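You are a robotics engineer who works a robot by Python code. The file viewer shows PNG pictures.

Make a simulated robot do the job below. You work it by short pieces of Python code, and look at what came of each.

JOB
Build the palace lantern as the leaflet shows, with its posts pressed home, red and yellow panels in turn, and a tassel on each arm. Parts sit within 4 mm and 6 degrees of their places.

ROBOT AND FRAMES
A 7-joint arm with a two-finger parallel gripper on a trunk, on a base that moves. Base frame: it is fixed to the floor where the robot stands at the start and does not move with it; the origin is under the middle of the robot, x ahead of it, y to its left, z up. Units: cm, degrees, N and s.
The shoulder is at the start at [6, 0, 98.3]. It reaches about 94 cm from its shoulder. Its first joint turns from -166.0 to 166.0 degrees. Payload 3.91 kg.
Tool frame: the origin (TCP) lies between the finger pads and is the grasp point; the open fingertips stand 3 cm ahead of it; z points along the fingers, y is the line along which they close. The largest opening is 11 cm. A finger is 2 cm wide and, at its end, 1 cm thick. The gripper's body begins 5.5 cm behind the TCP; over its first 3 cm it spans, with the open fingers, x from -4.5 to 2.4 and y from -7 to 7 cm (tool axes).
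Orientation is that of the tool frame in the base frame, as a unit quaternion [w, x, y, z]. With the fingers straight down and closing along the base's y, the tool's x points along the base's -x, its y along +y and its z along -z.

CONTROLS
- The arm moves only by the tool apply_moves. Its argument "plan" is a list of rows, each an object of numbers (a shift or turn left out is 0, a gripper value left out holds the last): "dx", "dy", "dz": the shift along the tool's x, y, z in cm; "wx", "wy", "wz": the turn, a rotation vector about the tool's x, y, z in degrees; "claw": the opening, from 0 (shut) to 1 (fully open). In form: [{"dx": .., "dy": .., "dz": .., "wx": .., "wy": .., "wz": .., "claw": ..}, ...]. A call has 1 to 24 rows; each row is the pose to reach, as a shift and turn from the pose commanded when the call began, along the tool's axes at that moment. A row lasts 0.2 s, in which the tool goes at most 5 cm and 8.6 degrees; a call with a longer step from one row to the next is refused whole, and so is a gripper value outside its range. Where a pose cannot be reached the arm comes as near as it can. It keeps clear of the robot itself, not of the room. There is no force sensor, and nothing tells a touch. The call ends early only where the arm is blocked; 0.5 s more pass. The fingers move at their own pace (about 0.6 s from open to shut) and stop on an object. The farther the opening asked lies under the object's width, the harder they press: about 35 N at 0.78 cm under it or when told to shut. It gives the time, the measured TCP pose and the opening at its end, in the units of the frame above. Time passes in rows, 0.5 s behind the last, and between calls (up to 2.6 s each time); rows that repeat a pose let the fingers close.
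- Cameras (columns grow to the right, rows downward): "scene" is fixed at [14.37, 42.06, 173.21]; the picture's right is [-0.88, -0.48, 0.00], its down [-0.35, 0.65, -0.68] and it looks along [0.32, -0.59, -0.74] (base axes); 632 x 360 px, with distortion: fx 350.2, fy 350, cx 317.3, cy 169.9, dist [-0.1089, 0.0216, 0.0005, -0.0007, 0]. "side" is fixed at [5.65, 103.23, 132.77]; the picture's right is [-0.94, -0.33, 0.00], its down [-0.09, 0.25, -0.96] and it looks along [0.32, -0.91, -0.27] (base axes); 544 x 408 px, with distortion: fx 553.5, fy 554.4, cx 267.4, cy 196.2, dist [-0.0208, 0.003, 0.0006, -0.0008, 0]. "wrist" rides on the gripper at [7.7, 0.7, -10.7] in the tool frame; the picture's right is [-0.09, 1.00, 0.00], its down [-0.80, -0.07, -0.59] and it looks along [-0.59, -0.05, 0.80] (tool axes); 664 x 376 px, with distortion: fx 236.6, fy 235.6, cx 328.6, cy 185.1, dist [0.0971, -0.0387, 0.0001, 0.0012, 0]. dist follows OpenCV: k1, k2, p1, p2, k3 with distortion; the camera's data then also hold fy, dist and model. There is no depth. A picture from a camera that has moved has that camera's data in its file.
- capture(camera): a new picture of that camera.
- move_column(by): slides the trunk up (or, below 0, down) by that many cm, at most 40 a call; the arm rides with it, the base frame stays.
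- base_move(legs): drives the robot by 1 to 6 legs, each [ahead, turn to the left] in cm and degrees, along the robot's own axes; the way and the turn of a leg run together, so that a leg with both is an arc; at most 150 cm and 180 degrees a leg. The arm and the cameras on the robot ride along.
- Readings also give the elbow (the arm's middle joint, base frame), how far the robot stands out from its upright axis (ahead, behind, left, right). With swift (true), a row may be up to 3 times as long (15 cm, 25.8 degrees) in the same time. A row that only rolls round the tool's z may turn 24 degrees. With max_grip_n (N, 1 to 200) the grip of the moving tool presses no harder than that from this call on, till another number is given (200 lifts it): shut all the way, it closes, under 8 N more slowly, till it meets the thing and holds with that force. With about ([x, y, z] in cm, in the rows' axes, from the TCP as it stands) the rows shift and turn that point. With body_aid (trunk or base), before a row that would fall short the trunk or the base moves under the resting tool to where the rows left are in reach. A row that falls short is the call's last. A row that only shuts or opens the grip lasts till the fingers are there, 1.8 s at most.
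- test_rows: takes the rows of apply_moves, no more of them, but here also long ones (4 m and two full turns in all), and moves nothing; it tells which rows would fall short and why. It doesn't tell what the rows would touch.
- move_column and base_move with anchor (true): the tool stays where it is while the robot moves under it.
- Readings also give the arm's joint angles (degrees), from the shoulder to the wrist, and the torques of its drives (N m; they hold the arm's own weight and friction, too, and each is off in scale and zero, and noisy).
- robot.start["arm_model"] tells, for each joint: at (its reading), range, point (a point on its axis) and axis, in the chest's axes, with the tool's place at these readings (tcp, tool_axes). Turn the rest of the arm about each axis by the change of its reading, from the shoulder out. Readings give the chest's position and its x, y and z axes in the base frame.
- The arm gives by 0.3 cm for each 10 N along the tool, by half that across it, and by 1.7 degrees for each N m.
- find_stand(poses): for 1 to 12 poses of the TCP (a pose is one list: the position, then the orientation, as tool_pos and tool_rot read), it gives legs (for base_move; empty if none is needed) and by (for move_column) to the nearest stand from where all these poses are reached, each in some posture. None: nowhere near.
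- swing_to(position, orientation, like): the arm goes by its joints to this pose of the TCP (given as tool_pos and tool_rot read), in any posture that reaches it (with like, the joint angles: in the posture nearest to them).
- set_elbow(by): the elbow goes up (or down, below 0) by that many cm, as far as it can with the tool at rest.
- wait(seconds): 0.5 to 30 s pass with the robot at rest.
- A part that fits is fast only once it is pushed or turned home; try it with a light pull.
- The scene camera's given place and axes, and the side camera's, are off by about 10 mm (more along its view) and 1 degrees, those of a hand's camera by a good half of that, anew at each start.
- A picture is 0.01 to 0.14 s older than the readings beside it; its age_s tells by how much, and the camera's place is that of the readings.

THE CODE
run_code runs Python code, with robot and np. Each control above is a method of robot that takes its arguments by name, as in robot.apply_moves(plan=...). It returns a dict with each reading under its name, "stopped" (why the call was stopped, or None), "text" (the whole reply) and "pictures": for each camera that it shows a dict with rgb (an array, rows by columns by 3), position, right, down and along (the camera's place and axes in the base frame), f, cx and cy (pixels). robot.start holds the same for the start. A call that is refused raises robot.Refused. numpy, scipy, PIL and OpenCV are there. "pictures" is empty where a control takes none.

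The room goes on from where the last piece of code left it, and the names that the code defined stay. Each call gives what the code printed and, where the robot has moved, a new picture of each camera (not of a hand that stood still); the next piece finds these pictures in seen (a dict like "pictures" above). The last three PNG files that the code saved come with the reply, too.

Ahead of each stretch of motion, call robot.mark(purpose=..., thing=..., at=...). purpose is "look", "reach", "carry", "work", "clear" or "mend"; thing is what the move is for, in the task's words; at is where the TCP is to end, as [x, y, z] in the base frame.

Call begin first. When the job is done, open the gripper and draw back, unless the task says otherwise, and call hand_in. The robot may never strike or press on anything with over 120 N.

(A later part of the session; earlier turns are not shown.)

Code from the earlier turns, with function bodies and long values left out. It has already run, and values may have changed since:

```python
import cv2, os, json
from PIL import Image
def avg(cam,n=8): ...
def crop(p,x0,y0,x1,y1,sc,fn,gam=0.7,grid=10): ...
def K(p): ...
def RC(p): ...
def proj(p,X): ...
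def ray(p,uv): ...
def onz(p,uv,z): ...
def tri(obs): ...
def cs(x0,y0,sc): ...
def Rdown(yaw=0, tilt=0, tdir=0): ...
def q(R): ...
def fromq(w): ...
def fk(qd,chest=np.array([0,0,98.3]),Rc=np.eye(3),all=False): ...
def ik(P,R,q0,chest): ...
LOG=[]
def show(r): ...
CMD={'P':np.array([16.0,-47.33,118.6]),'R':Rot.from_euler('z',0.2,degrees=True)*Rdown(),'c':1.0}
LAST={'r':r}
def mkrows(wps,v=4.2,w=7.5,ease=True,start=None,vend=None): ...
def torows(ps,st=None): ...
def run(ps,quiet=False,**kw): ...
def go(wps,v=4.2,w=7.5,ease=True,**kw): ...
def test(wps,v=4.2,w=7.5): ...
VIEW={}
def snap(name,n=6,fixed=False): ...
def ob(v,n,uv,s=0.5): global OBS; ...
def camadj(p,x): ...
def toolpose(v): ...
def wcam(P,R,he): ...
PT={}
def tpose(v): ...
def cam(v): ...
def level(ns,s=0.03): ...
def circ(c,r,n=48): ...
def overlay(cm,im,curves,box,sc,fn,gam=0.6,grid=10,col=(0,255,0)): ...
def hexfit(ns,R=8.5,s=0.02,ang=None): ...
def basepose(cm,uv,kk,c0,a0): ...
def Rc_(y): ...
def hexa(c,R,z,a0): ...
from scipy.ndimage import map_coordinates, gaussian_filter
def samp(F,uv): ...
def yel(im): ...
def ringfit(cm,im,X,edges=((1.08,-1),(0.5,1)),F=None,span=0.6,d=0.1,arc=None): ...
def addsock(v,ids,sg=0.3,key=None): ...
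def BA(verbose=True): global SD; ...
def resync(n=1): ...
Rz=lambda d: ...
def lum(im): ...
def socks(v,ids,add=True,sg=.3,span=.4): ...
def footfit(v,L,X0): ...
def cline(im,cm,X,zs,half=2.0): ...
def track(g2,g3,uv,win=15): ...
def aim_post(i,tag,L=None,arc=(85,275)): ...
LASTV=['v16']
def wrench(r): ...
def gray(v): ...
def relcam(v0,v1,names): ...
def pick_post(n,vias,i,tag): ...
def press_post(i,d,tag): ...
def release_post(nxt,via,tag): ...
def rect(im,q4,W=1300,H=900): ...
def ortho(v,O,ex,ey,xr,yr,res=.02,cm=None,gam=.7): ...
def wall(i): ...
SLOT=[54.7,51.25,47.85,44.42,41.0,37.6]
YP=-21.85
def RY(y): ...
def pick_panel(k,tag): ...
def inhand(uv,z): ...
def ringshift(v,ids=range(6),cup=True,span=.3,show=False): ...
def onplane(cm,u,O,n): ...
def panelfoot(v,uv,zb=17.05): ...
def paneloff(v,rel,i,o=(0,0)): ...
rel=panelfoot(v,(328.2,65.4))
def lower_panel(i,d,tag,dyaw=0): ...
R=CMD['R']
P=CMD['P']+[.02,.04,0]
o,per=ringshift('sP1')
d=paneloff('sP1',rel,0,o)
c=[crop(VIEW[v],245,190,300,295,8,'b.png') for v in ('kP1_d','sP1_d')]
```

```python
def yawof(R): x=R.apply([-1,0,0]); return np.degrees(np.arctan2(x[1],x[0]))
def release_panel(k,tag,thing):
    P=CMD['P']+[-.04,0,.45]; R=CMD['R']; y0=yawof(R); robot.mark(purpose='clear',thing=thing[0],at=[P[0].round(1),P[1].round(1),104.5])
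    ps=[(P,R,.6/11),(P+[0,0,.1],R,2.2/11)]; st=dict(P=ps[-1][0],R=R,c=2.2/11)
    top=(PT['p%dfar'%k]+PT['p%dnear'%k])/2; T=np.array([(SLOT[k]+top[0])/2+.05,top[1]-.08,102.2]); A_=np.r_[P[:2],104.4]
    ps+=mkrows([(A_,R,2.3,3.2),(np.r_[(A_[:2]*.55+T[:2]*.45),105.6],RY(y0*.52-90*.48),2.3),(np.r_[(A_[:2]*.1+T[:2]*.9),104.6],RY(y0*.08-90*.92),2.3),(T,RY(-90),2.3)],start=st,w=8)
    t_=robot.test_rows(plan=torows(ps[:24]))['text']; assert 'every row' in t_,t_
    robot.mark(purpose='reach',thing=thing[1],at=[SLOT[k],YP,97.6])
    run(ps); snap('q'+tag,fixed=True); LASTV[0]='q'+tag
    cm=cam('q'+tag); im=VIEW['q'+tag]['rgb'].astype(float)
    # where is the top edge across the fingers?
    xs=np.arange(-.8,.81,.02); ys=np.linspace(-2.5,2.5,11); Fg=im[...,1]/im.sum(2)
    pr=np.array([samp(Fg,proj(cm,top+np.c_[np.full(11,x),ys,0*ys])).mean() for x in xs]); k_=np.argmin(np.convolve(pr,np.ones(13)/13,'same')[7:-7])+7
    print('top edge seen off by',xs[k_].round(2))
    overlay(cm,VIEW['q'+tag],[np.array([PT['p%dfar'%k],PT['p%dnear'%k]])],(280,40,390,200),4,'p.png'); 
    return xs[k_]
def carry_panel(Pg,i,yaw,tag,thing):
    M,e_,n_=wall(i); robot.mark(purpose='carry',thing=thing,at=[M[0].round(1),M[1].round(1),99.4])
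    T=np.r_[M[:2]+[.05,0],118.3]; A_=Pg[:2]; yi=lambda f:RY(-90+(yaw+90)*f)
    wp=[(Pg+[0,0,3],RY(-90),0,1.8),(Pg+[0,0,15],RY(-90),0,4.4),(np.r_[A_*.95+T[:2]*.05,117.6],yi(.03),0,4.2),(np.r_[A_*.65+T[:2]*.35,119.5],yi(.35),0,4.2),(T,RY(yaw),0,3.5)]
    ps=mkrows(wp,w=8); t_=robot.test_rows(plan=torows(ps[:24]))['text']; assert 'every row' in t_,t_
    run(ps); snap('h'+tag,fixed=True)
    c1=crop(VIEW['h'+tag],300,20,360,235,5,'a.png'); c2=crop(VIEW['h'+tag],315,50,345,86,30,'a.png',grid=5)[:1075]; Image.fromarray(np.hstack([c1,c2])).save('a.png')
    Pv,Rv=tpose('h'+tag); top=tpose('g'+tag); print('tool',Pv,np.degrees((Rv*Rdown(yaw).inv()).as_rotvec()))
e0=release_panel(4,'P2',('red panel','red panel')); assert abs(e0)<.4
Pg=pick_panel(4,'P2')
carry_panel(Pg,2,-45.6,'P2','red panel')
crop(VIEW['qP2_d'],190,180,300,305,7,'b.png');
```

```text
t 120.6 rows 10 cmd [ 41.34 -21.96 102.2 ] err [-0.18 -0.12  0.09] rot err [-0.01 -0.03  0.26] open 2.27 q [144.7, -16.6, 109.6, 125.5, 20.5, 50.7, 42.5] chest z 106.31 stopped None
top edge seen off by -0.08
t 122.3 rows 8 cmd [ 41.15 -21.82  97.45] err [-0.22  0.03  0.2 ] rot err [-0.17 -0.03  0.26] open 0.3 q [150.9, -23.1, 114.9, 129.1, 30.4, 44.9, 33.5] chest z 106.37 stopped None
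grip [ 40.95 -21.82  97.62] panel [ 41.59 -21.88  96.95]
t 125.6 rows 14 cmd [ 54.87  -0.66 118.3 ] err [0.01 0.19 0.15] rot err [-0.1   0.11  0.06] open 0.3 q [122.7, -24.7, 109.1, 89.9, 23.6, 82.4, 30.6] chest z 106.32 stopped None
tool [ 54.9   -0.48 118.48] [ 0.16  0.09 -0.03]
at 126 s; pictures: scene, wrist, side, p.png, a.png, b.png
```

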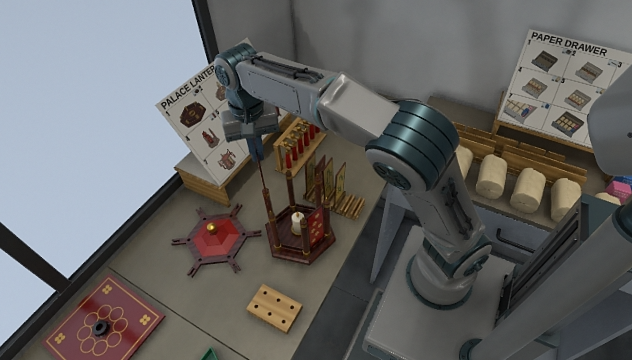

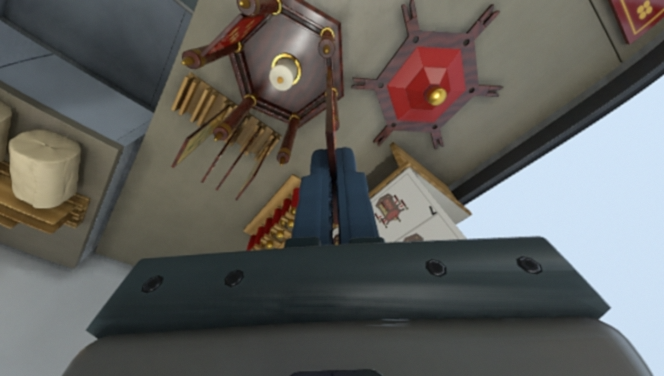

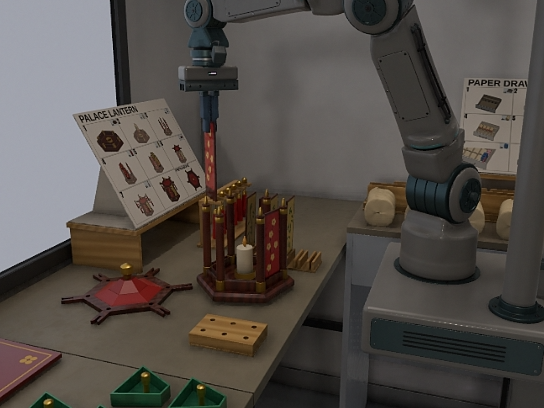

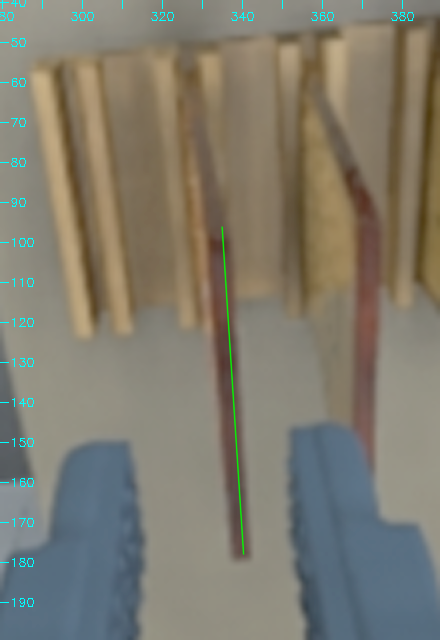

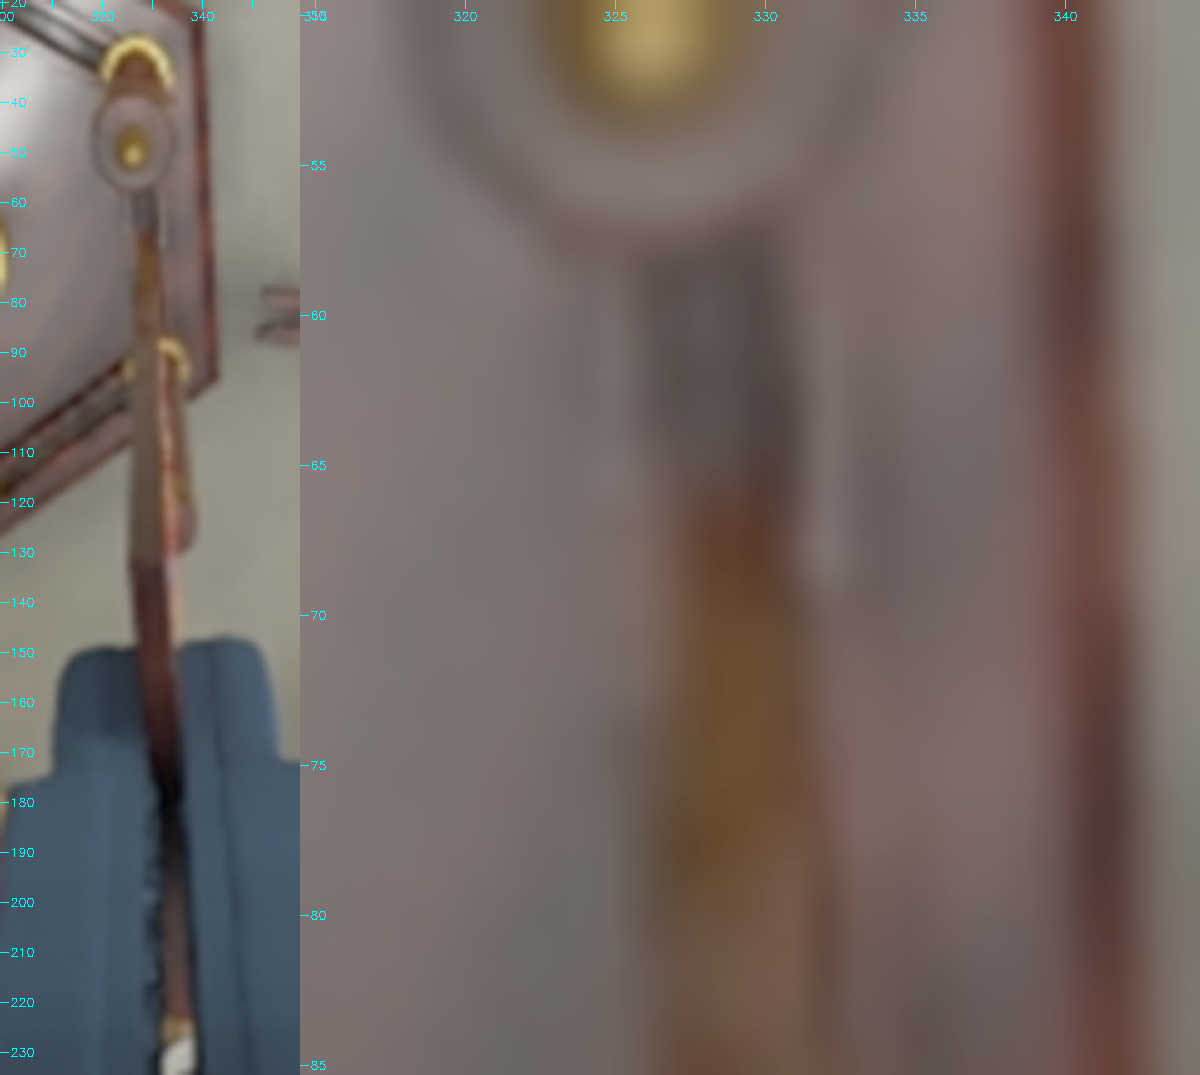

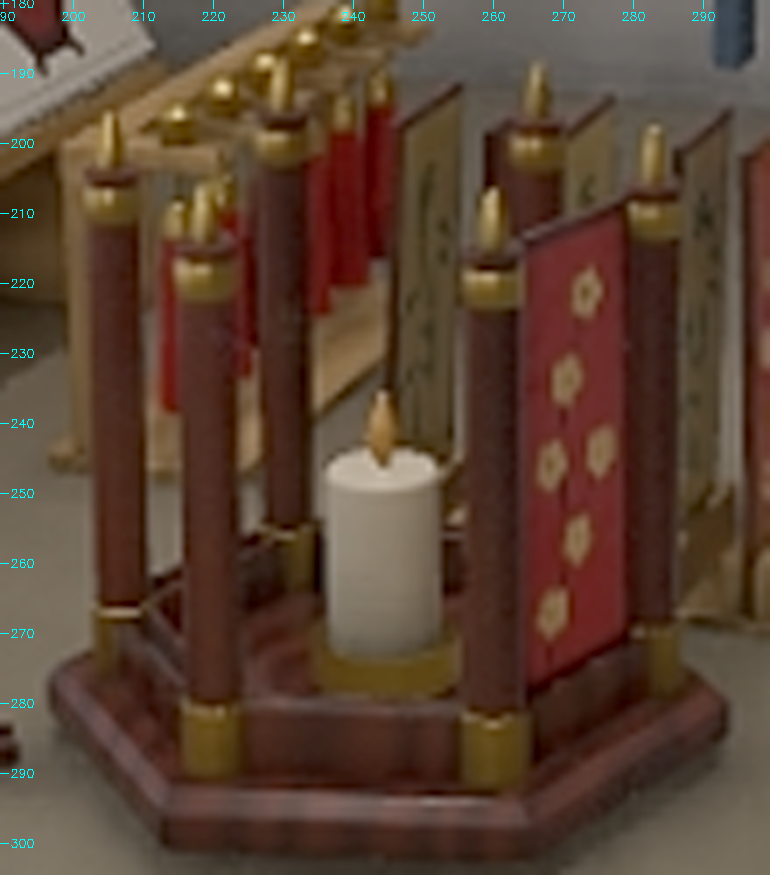

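```python
def corner(v):
    im=VIEW[v]['rgb'].astype(float); ch=(im[...,0]-im[...,2])/(im.sum(2)+1)*100
    us=np.arange(324,334,.1); vs_=np.arange(60,74,.1)
    pu=np.array([map_coordinates(ch,[np.arange(69,74,.5),np.full(10,u)],order=3).mean() for u in us]); w_=np.clip(pu-(pu.max()+np.median([pu[0],pu[-1]]))/2,0,None); u0=(us*w_).sum()/w_.sum()-.25
    pv=np.array([map_coordinates(ch,[np.full(3,y),u0+np.array([-.5,0,.5])],order=3).mean() for y in vs_]); g_=np.gradient(gaussian_filter(pv,5)); v0=vs_[np.argmax(g_)]
    print(v,'corner',round(u0,2),round(v0,2),pv[::10].round(0)); return u0,v0
corner('hP1'); cu=corner('hP2')
```

```text
hP1 corner 328.3 66.3 [ 7.  7.  7.  8.  9. 14. 22. 32. 36. 36. 34. 32. 31. 30.]
hP2 corner 328.86 66.0 [ 6.  6.  6.  6.  8. 13. 21. 29. 34. 34. 33. 33. 33. 34.]
at 126 s; pictures: none, as the robot has not moved
```

```python
def corner(v):
    im=VIEW[v]['rgb'].astype(float); ch=(im[...,0]-im[...,2])/(im.sum(2)+1)*100
    us=np.arange(324,334,.1); vs_=np.arange(60,72,.1)
    pu=np.array([map_coordinates(ch,[np.arange(69,74,.5),np.full(10,u)],order=3).mean() for u in us]); w_=np.clip(pu-(pu.max()+np.median([pu[0],pu[-1]]))/2,0,None); u0=(us*w_).sum()/w_.sum()-.25
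    pv=np.array([map_coordinates(ch,[np.full(3,y),u0+np.array([-.5,0,.5])],order=3).mean() for y in vs_]); v0=vs_[np.argmax(pv>(pv[:20].mean()+pv.max())/2)]-.5
    print(v,'corner',round(u0,2),round(v0,2),pv[::10].round(0)); return u0,v0
def over_slot(i,tag,uv_=None):
    global rel
    zb=tpose('g'+tag)[0][2]-80.6
    rel=panelfoot('h'+tag,uv_ or corner('h'+tag),zb); print('rel',rel)
    o,per=ringshift('h'+tag); d=paneloff('h'+tag,rel,i,o*.75); assert np.abs(d[:2]).max()<.6
    lower_panel(i,d,tag)
    o,per=ringshift('k'+tag); d=paneloff('k'+tag,rel,i,o)
    c=[crop(VIEW[v],305,100,365,240,5,'a.png') for v in ('h'+tag,'k'+tag)]; Image.fromarray(np.hstack(c+[crop(VIEW['k'+tag],190,0,470,233,3,'a.png',grid=20)[:700] if 0 else np.vstack([crop(VIEW['k'+tag],190,0,470,233,3,'a.png',grid=20),np.zeros((1,840,3),np.uint8)])])).save('a.png')
    return d
d=over_slot(2,'P2')
```

```text
hP2 corner 328.86 65.4 [ 6.  6.  6.  6.  8. 13. 21. 29. 34. 34. 33. 33.]
rel [-0.15  0.01 17.02]
 shift [-0.   -0.02] | 0:[-0.01 -0.02](2.1) 1:[-0.01 -0.01](4.4) 2:[ 0.03 -0.03](4.4) 3:[ 0.07 -0.03](1.4) 4:[-0.05 -0.03](1.4) 5:[ 0.02 -0.01](2.2) cup:[-0.01  0.02](6.6)
 foot [ 54.98  -0.53 101.45] along 0.01 across 0.21 above 17.01 yaw -0.03
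t 127.8 rows 9 cmd [ 54.76  -0.8  101.89] err [-0.11 -0.04  0.11] rot err [-0.06  0.22 -0.09] open 0.3 q [127.7, -33.2, 117.5, 107.8, 34.1, 60.5, 21.6] chest z 106.32 stopped None
 shift [-0.07 -0.02] | 0:[-0.05 -0.07](2.5) 1:[-0.07  0.01](6.7) 2:[-0.03 -0.03](6.1) 3:[-0.03 -0.02](1.6) 4:[-0.08 -0.04](2.2) 5:[-0.08 -0.02](2.5) cup:[-0.08  0.  ](7.0)
 foot [54.69 -0.86 84.94] along 0.08 across -0.17 above 0.49 yaw -0.16
at 128 s; pictures: scene, wrist, side, a.png
```

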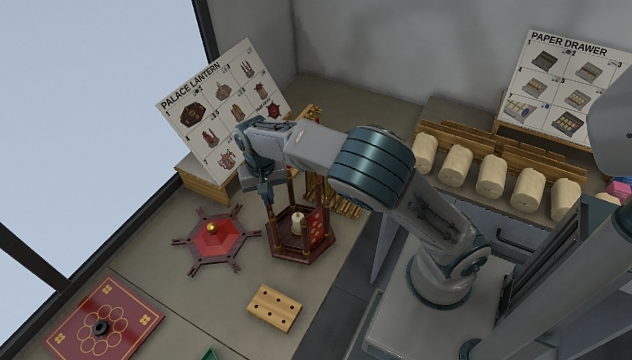

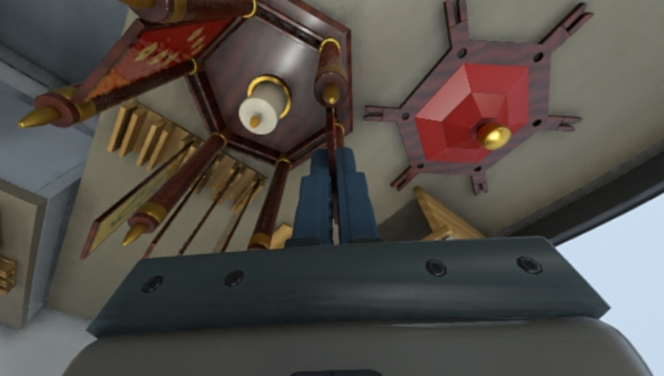

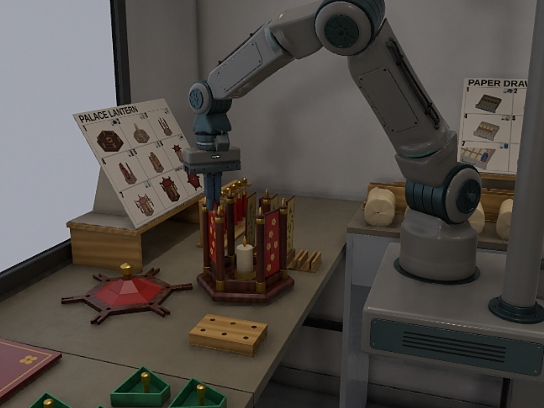

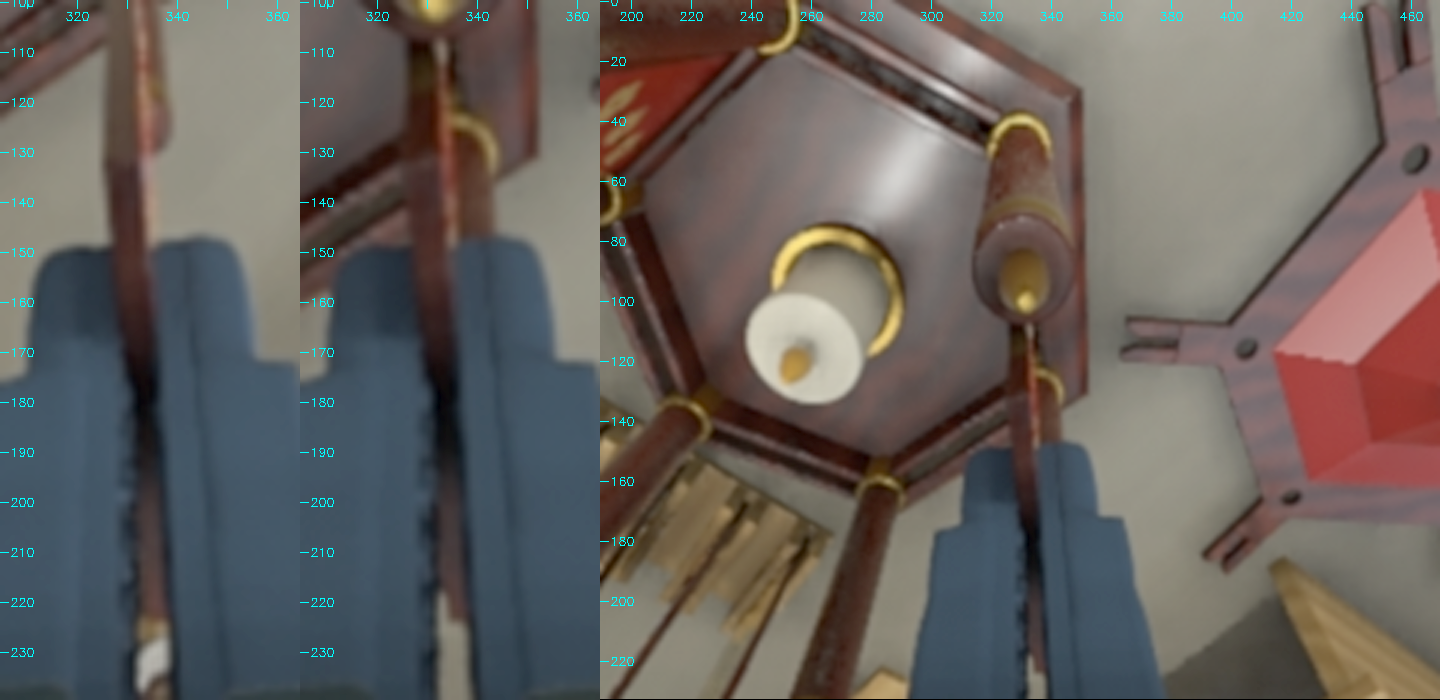

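```python
def seat_panel(i,d,tag,thing):
    M=wall(i)[0]; robot.mark(purpose='work',thing=thing,at=[M[0].round(1),M[1].round(1),99.4])
    P=CMD['P']-[d[0]*.85,d[1]*.85,0]; R=CMD['R']; e0=tpose('k'+tag)[0][2]-CMD['P'][2]
    go([(P+[0,0,-.22],R,0,.3),(P+[0,0,-d[2]-.65],R,0,.47)],ease=False); snap('t',n=3); e1=tpose('t')[0][2]-CMD['P'][2]
    o,per=ringshift('t'); d2=paneloff('t',rel,i,o); print('lag',round(e0,2),round(e1,2))
    if e1>.42: raise RuntimeError('stalled')
    P=CMD['P']-[d2[0]*.5,d2[1]*.5,0]; zs_=tpose('g'+tag)[0][2]+1.75
    go([(np.r_[P[:2],zs_-.5],R,0)],v=.7); snap('s'+tag,fixed=True); z=tpose('s'+tag)[0][2]; print('seat: rise over the rack',round(z-tpose('g'+tag)[0][2],2),'lag',round(z-CMD['P'][2],2))
    c=[crop(VIEW[v],305,100,365,240,5,'s.png') for v in ('h'+tag,'s'+tag)]; Image.fromarray(np.hstack(c)).save('s.png')
    assert z-tpose('g'+tag)[0][2]<2.0
seat_panel(2,d,'P2','red panel')
e0=release_panel(1,'P3',('red panel','red panel')); assert abs(e0)<.4
Pg=pick_panel(1,'P3')
carry_panel(Pg,4,14.4,'P3','red panel')
```

```text
t 128.7 rows 3 cmd [ 54.81  -0.65 100.75] err [-0.03  0.04  0.2 ] rot err [-0.1   0.11 -0.09] open 0.3 q [128.1, -34.1, 118.3, 108.3, 35.3, 59.3, 21.0] chest z 106.32 stopped None
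 shift [-0.02 -0.04] | 0:[-0.01 -0.07](2.7) 1:[-0.02 -0.03](7.0) 2:[-0.   -0.05](6.0) 3:[ 0.02 -0.06](1.5) 4:[-0.05 -0.05](2.5) 5:[-0.04 -0.03](2.3) cup:[-0.04 -0.01](6.8)
 foot [54.81 -0.65 83.86] along -0.03 across 0.05 above -0.59 yaw -0.15
lag 0.07 0.13
t 129.7 rows 4 cmd [54.81 -0.68 98.87] err [-0.21 -0.1   0.6 ] rot err [ 0.11  0.02 -0.1 ] open 0.3 q [129.7, -34.8, 120.5, 109.2, 36.1, 57.2, 20.3] chest z 106.21 stopped None
seat: rise over the rack 1.75 lag 0.5
t 132.4 rows 11 cmd [ 51.06 -21.93 102.2 ] err [-0.31 -0.06  0.2 ] rot err [0.16 0.13 0.1 ] open 2.27 q [149.6, -37.1, 108.8, 109.2, 39.8, 63.9, 33.4] chest z 106.24 stopped None
top edge seen off by -0.08
t 134.8 rows 8 cmd [ 51.45 -21.81  97.45] err [-0.04 -0.12  0.25] rot err [0.16 0.29 0.18] open 0.29 q [152.9, -40.9, 113.9, 110.9, 44.3, 59.3, 30.8] chest z 106.23 stopped None
grip [ 51.47 -21.91  97.69] panel [ 50.78 -21.85  96.96]
t 139.3 rows 20 cmd [ 51.44 -12.93 118.3 ] err [-0.15  0.15  0.25] rot err [-0.24 -0.06 -0.16] open 0.29 q [137.1, -13.8, 117.0, 96.2, 12.6, 77.7, -36.0] chest z 106.33 stopped None
tool [ 51.33 -12.77 118.44] [ 0.06 -0.06 -0.29]
at 139 s; pictures: scene, wrist, side, s.png, p.png, a.png
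```

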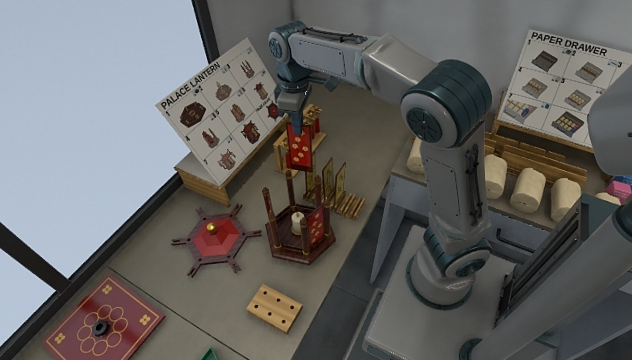

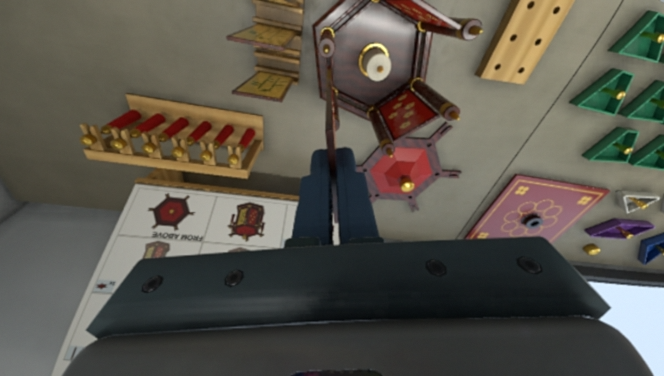

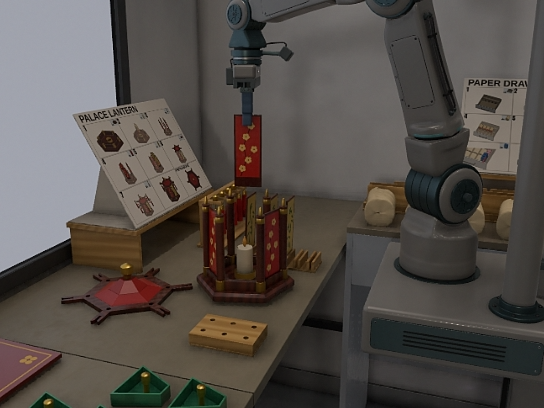

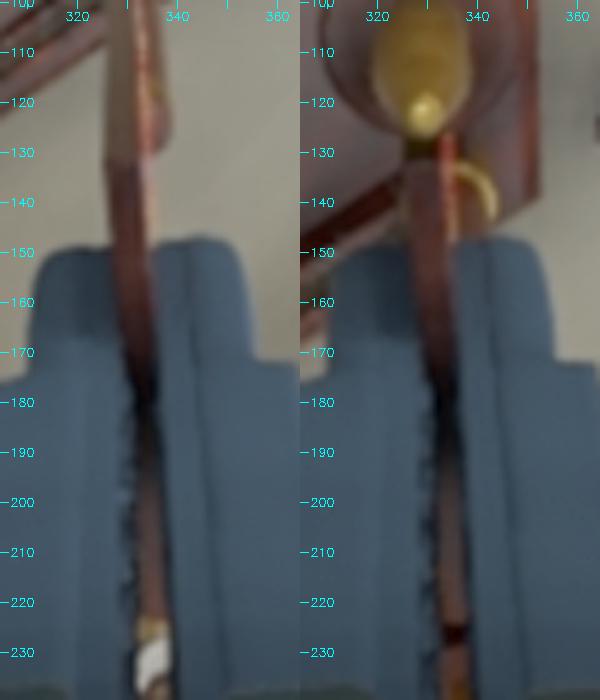

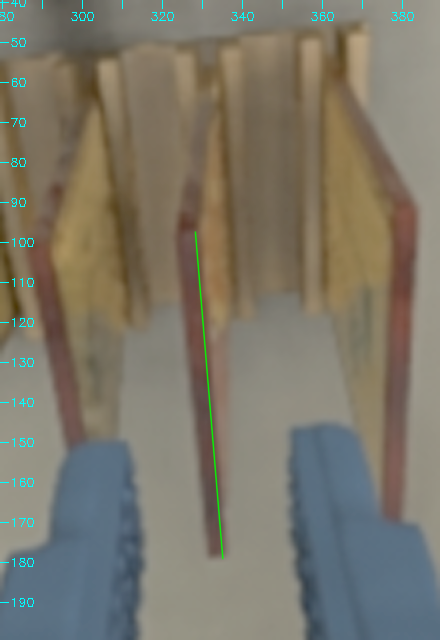

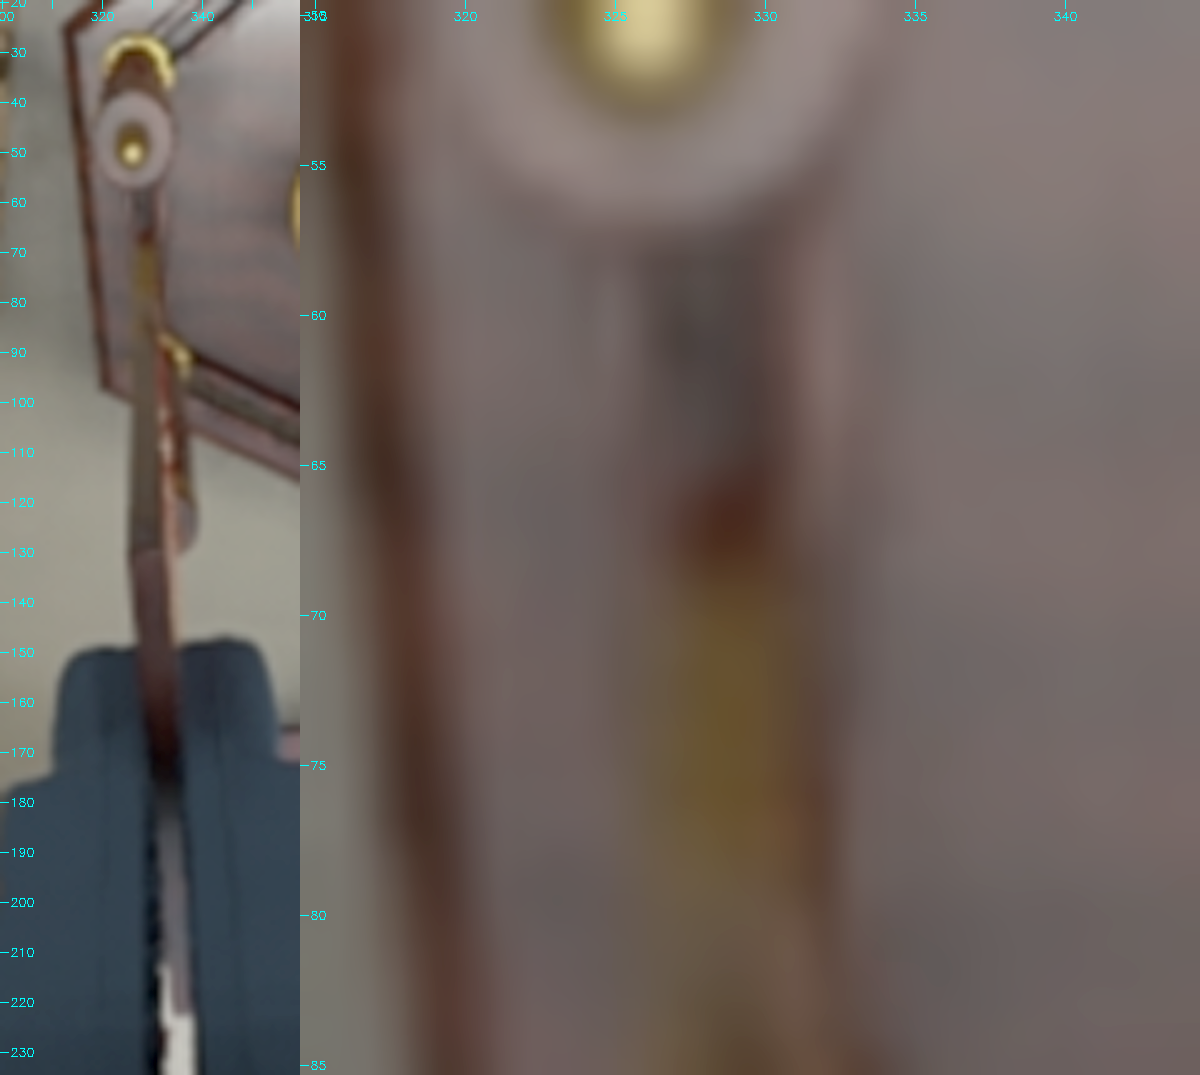

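```python
_lp=lower_panel
def lower_panel(i,d,tag,dyaw=None):
    Rv=tpose('h'+tag)[1]; e_=wall(i)[1]; x=Rv.apply([1,0,0]); yw=np.degrees(np.arcsin(np.cross(e_,x)[2]))*np.sign(np.dot(e_,x))
    _lp(i,d-[.04,0,0],tag,-yw*.8)
d=over_slot(4,'P3')
assert np.abs(d[:2]).max()<.35
seat_panel(4,d,'P3','red panel')
print(LAST['r']['elbow'])
```

```text
hP3 corner 328.85 65.1 [ 9.  9.  9. 10. 12. 18. 30. 39. 38. 33. 33. 31.]
rel [-0.13  0.01 17.09]
 shift [0.12 0.06] | 1:[0.15 0.12](2.5) 2:[0.11 0.07](2.4) 3:[0.11 0.06](1.3) 4:[0.15 0.05](1.1) 5:[0.15 0.05](4.3) cup:[0.07 0.02](6.3)
 foot [ 51.47 -12.7  101.35] along -0.03 across -0.18 above 16.91 yaw -0.28
t 141.4 rows 8 cmd [ 51.54 -13.11 101.99] err [-0.23  0.11  0.2 ] rot err [-0.15  0.18 -0.04] open 0.29 q [142.1, -26.8, 119.7, 113.1, 28.2, 56.3, -50.4] chest z 106.28 stopped None
 shift [-0.01  0.03] | 1:[0.03 0.08](2.8) 2:[0.   0.04](3.0) 3:[0.01 0.01](1.6) 4:[0.01 0.06](1.7) 5:[-0.01  0.03](6.1) cup:[-0.06 -0.01](7.4)
 foot [ 51.45 -12.98  85.07] along -0.05 across 0.1 above 0.63 yaw 0.15
t 142.6 rows 4 cmd [ 51.47 -13.03 100.72] err [-0.12  0.04  0.27] rot err [-0.15  0.18 -0.04] open 0.29 q [142.2, -28.7, 119.4, 114.1, 30.8, 55.2, -52.7] chest z 106.35 stopped None
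 shift [0.03 0.03] | 1:[0.08 0.11](3.0) 2:[0.05 0.05](2.7) 3:[ 0.08 -0.01](2.0) 4:[0.08 0.09](1.6) 5:[0.04 0.02](6.3) cup:[-0.   -0.02](7.6)
 foot [ 51.44 -12.93  83.86] along -0.01 across 0.04 above -0.58 yaw 0.12
lag 0.17 0.24
t 143.9 rows 4 cmd [ 51.46 -13.01  98.94] err [-0.01 -0.08  0.57] rot err [-0.05  0.31  0.18] open 0.29 q [143.5, -30.3, 120.7, 114.7, 32.6, 53.8, -54.1] chest z 106.41 stopped None
seat: rise over the rack 1.74 lag 0.49
[27.25, 4.37, 138.17]
at 144 s; pictures: scene, wrist, side, a.png, s.png
```

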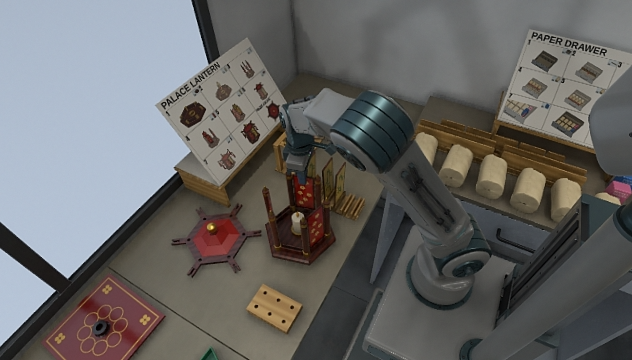

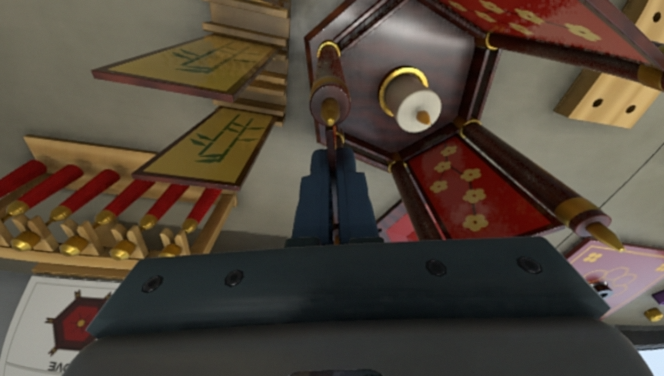

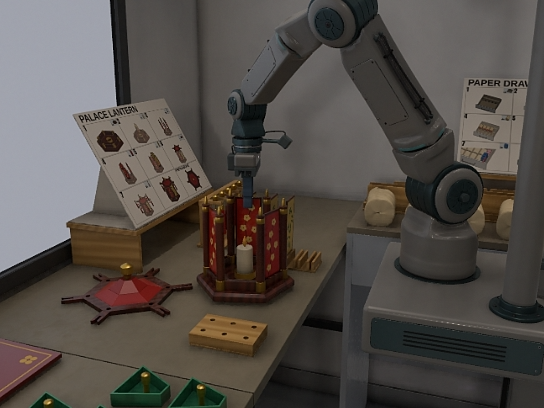

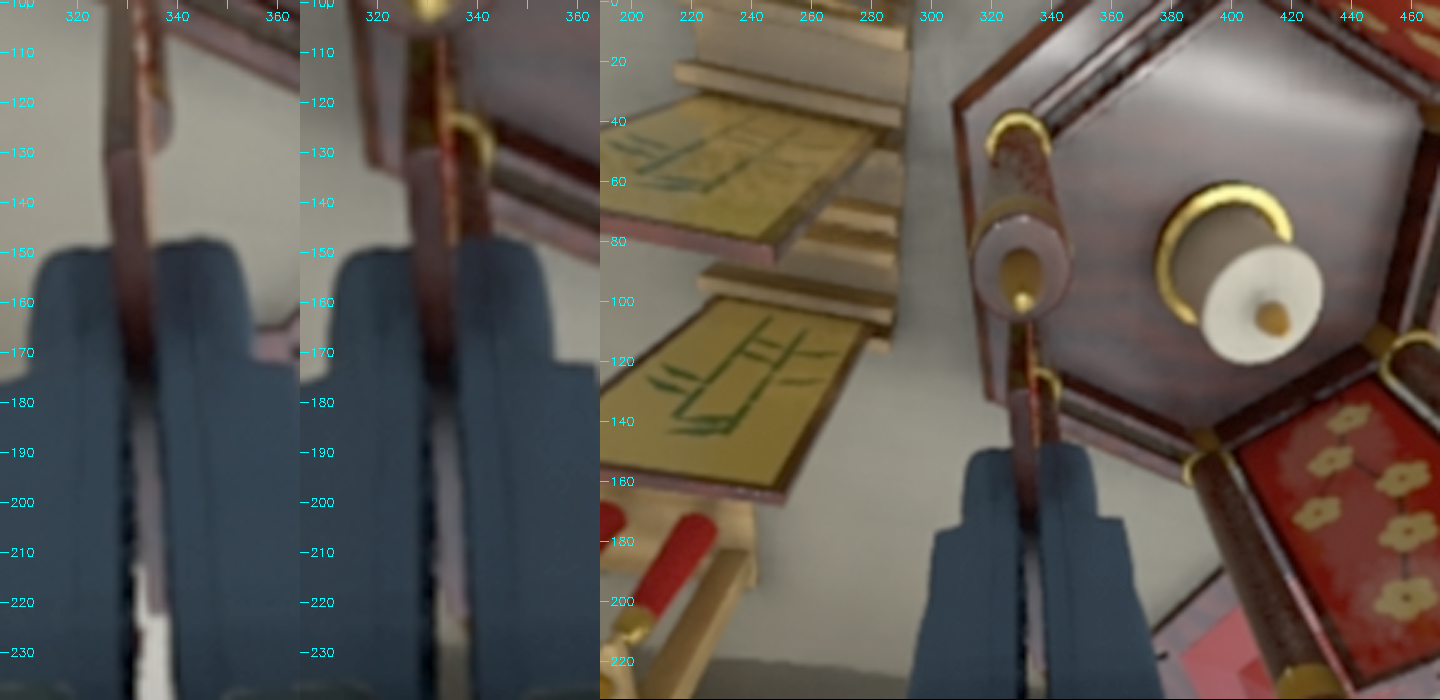

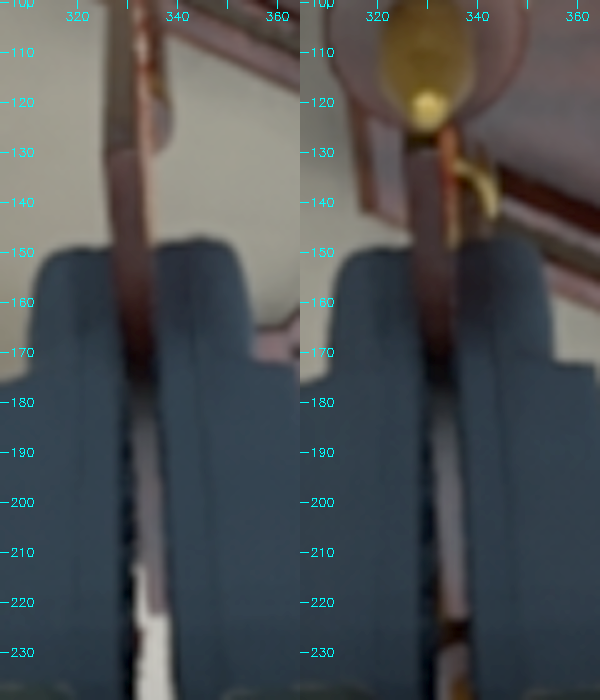

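```python
e0=release_panel(0,'P4',('red panel','yellow panel')); assert abs(e0)<.4
Pg=pick_panel(0,'P4')
carry_panel(Pg,3,-105.6,'P4','yellow panel'); corner('hP4')
```

```text
t 147.9 rows 18 cmd [ 54.47 -21.93 102.2 ] err [-0.02 -0.05  0.14] rot err [-0.01  0.13  0.1 ] open 2.3 q [148.9, -49.8, 100.6, 102.5, 51.4, 74.2, 28.3] chest z 106.28 stopped None
top edge seen off by -0.02
t 150.1 rows 8 cmd [ 54.73 -21.85  97.45] err [0.1  0.01 0.27] rot err [-0.01  0.13 -0.06] open 0.31 q [150.6, -53.0, 104.7, 104.8, 55.4, 69.8, 26.3] chest z 106.28 stopped None
grip [ 54.81 -21.88  97.66] panel [ 54.14 -21.85  96.96]
t 152.9 rows 11 cmd [ 56.69  -7.78 118.3 ] err [-0.09 -0.01  0.14] rot err [-0.23  0.21  0.01] open 0.31 q [130.1, -46.6, 84.5, 87.1, 46.5, 96.0, 64.2] chest z 106.28 stopped None
tool [ 56.6   -7.74 118.39] [-0.04  0.1  -0.05]
hP4 corner 328.44 64.6 [ 3.  4.  4.  5.  8. 15. 23. 26. 25. 26. 26. 27.]
at 153 s; pictures: scene, wrist, side, p.png, a.png
```

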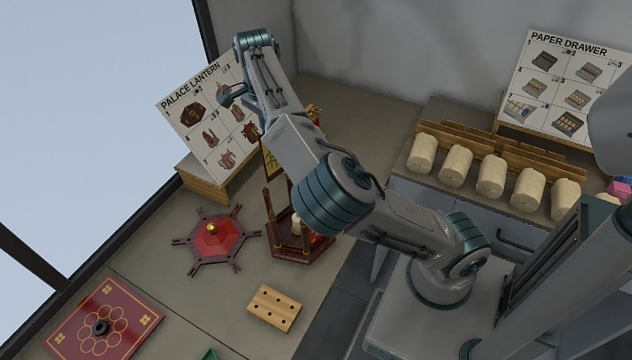

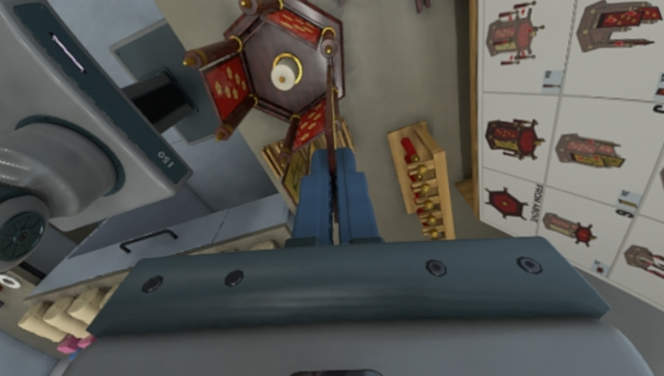

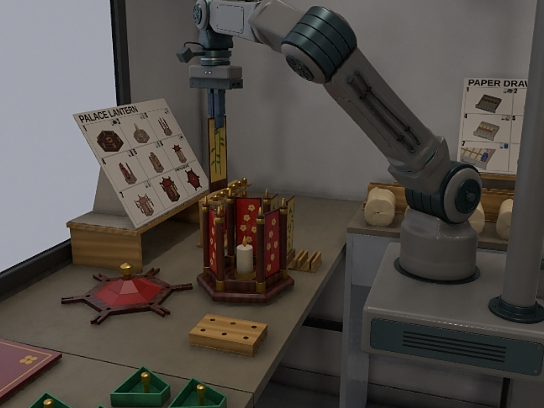

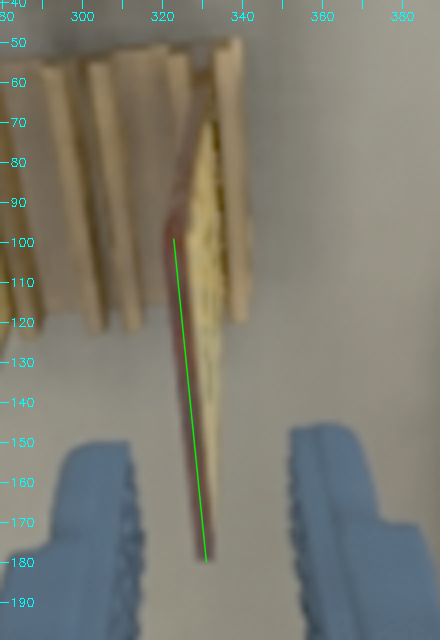

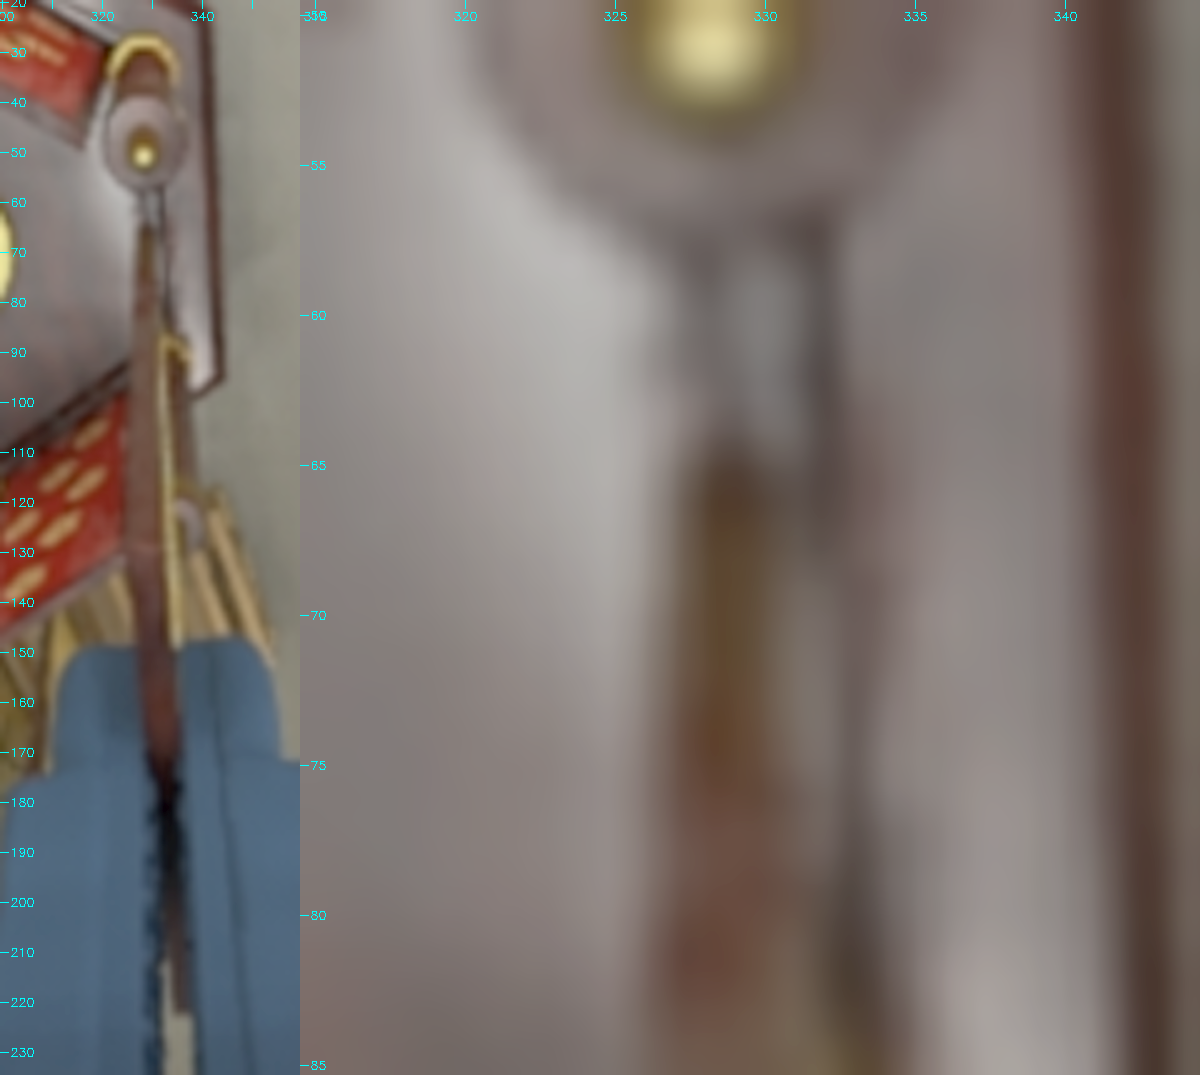

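```python
im=VIEW['hP4']['rgb'][0:290,470:664]; im=cv2.resize(np.ascontiguousarray(np.rot90(im,-1)),None,fx=5,fy=5,interpolation=cv2.INTER_CUBIC); Image.fromarray((255*(im/255.)**.7).astype(np.uint8)).save('l.png')
d=over_slot(3,'P4')
assert np.abs(d[:2]).max()<.35
seat_panel(3,d,'P4','yellow panel')
print(LAST['r']['elbow'])
```

```text
hP4 corner 328.44 64.6 [ 3.  4.  4.  5.  8. 15. 23. 26. 25. 26. 26. 27.]
rel [-0.08 -0.02 17.06]
 shift [-0.13 -0.12] | 0:[-0.14 -0.11](1.8) 1:[-0.13 -0.09](3.2) 2:[0.02 0.12](2.5) 3:[-0.11 -0.16](4.4) 4:[-0.03 -0.27](0.9) 5:[-0.13 -0.1 ](1.4) cup:[-0.09 -0.07](6.9)
 foot [ 56.53  -7.82 101.32] along -0.03 across -0.03 above 16.88 yaw -0.02
t 154.8 rows 8 cmd [ 56.81  -7.82 102.02] err [-0.16 -0.02  0.12] rot err [-0.23  0.21 -0.  ] open 0.31 q [130.1, -55.0, 94.9, 103.9, 56.3, 78.2, 57.0] chest z 106.28 stopped None
 shift [-0.1 -0.1] | 0:[-0.13 -0.06](2.5) 1:[-0.07 -0.08](4.5) 2:[0.03 0.04](2.9) 3:[-0.12 -0.13](5.9) 4:[-0.02 -0.2 ](0.7) 5:[-0.12 -0.03](1.4) cup:[-0.08 -0.09](7.3)
 foot [56.59 -7.93 85.01] along 0.04 across 0.06 above 0.57 yaw -0.0
t 155.8 rows 3 cmd [ 56.77  -7.78 100.81] err [-0.13 -0.05  0.17] rot err [-0.23  0.21 -0.  ] open 0.31 q [130.3, -55.6, 95.8, 104.8, 57.3, 76.9, 56.4] chest z 106.28 stopped None
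 shift [-0.03 -0.06] | 0:[-0.05 -0.05](2.6) 1:[-0.01 -0.06](5.1) 2:[0.11 0.1 ](3.9) 3:[-0.05 -0.09](6.0) 4:[-0.01 -0.11](1.4) 5:[-0.04  0.01](1.9) cup:[-0.03 -0.1 ](5.4)
 foot [56.6  -7.94 83.86] along 0.1 across 0.02 above -0.59 yaw 0.03
lag 0.06 0.12
t 157.1 rows 4 cmd [56.77 -7.73 98.91] err [-0.06  0.01  0.55] rot err [0.   0.1  0.09] open 0.31 q [130.9, -56.5, 97.5, 105.6, 58.8, 75.5, 55.7] chest z 106.29 stopped None
seat: rise over the rack 1.77 lag 0.52
[32.0, 16.54, 126.76]
at 157 s; pictures: scene, wrist, side, l.png, a.png, s.png
```

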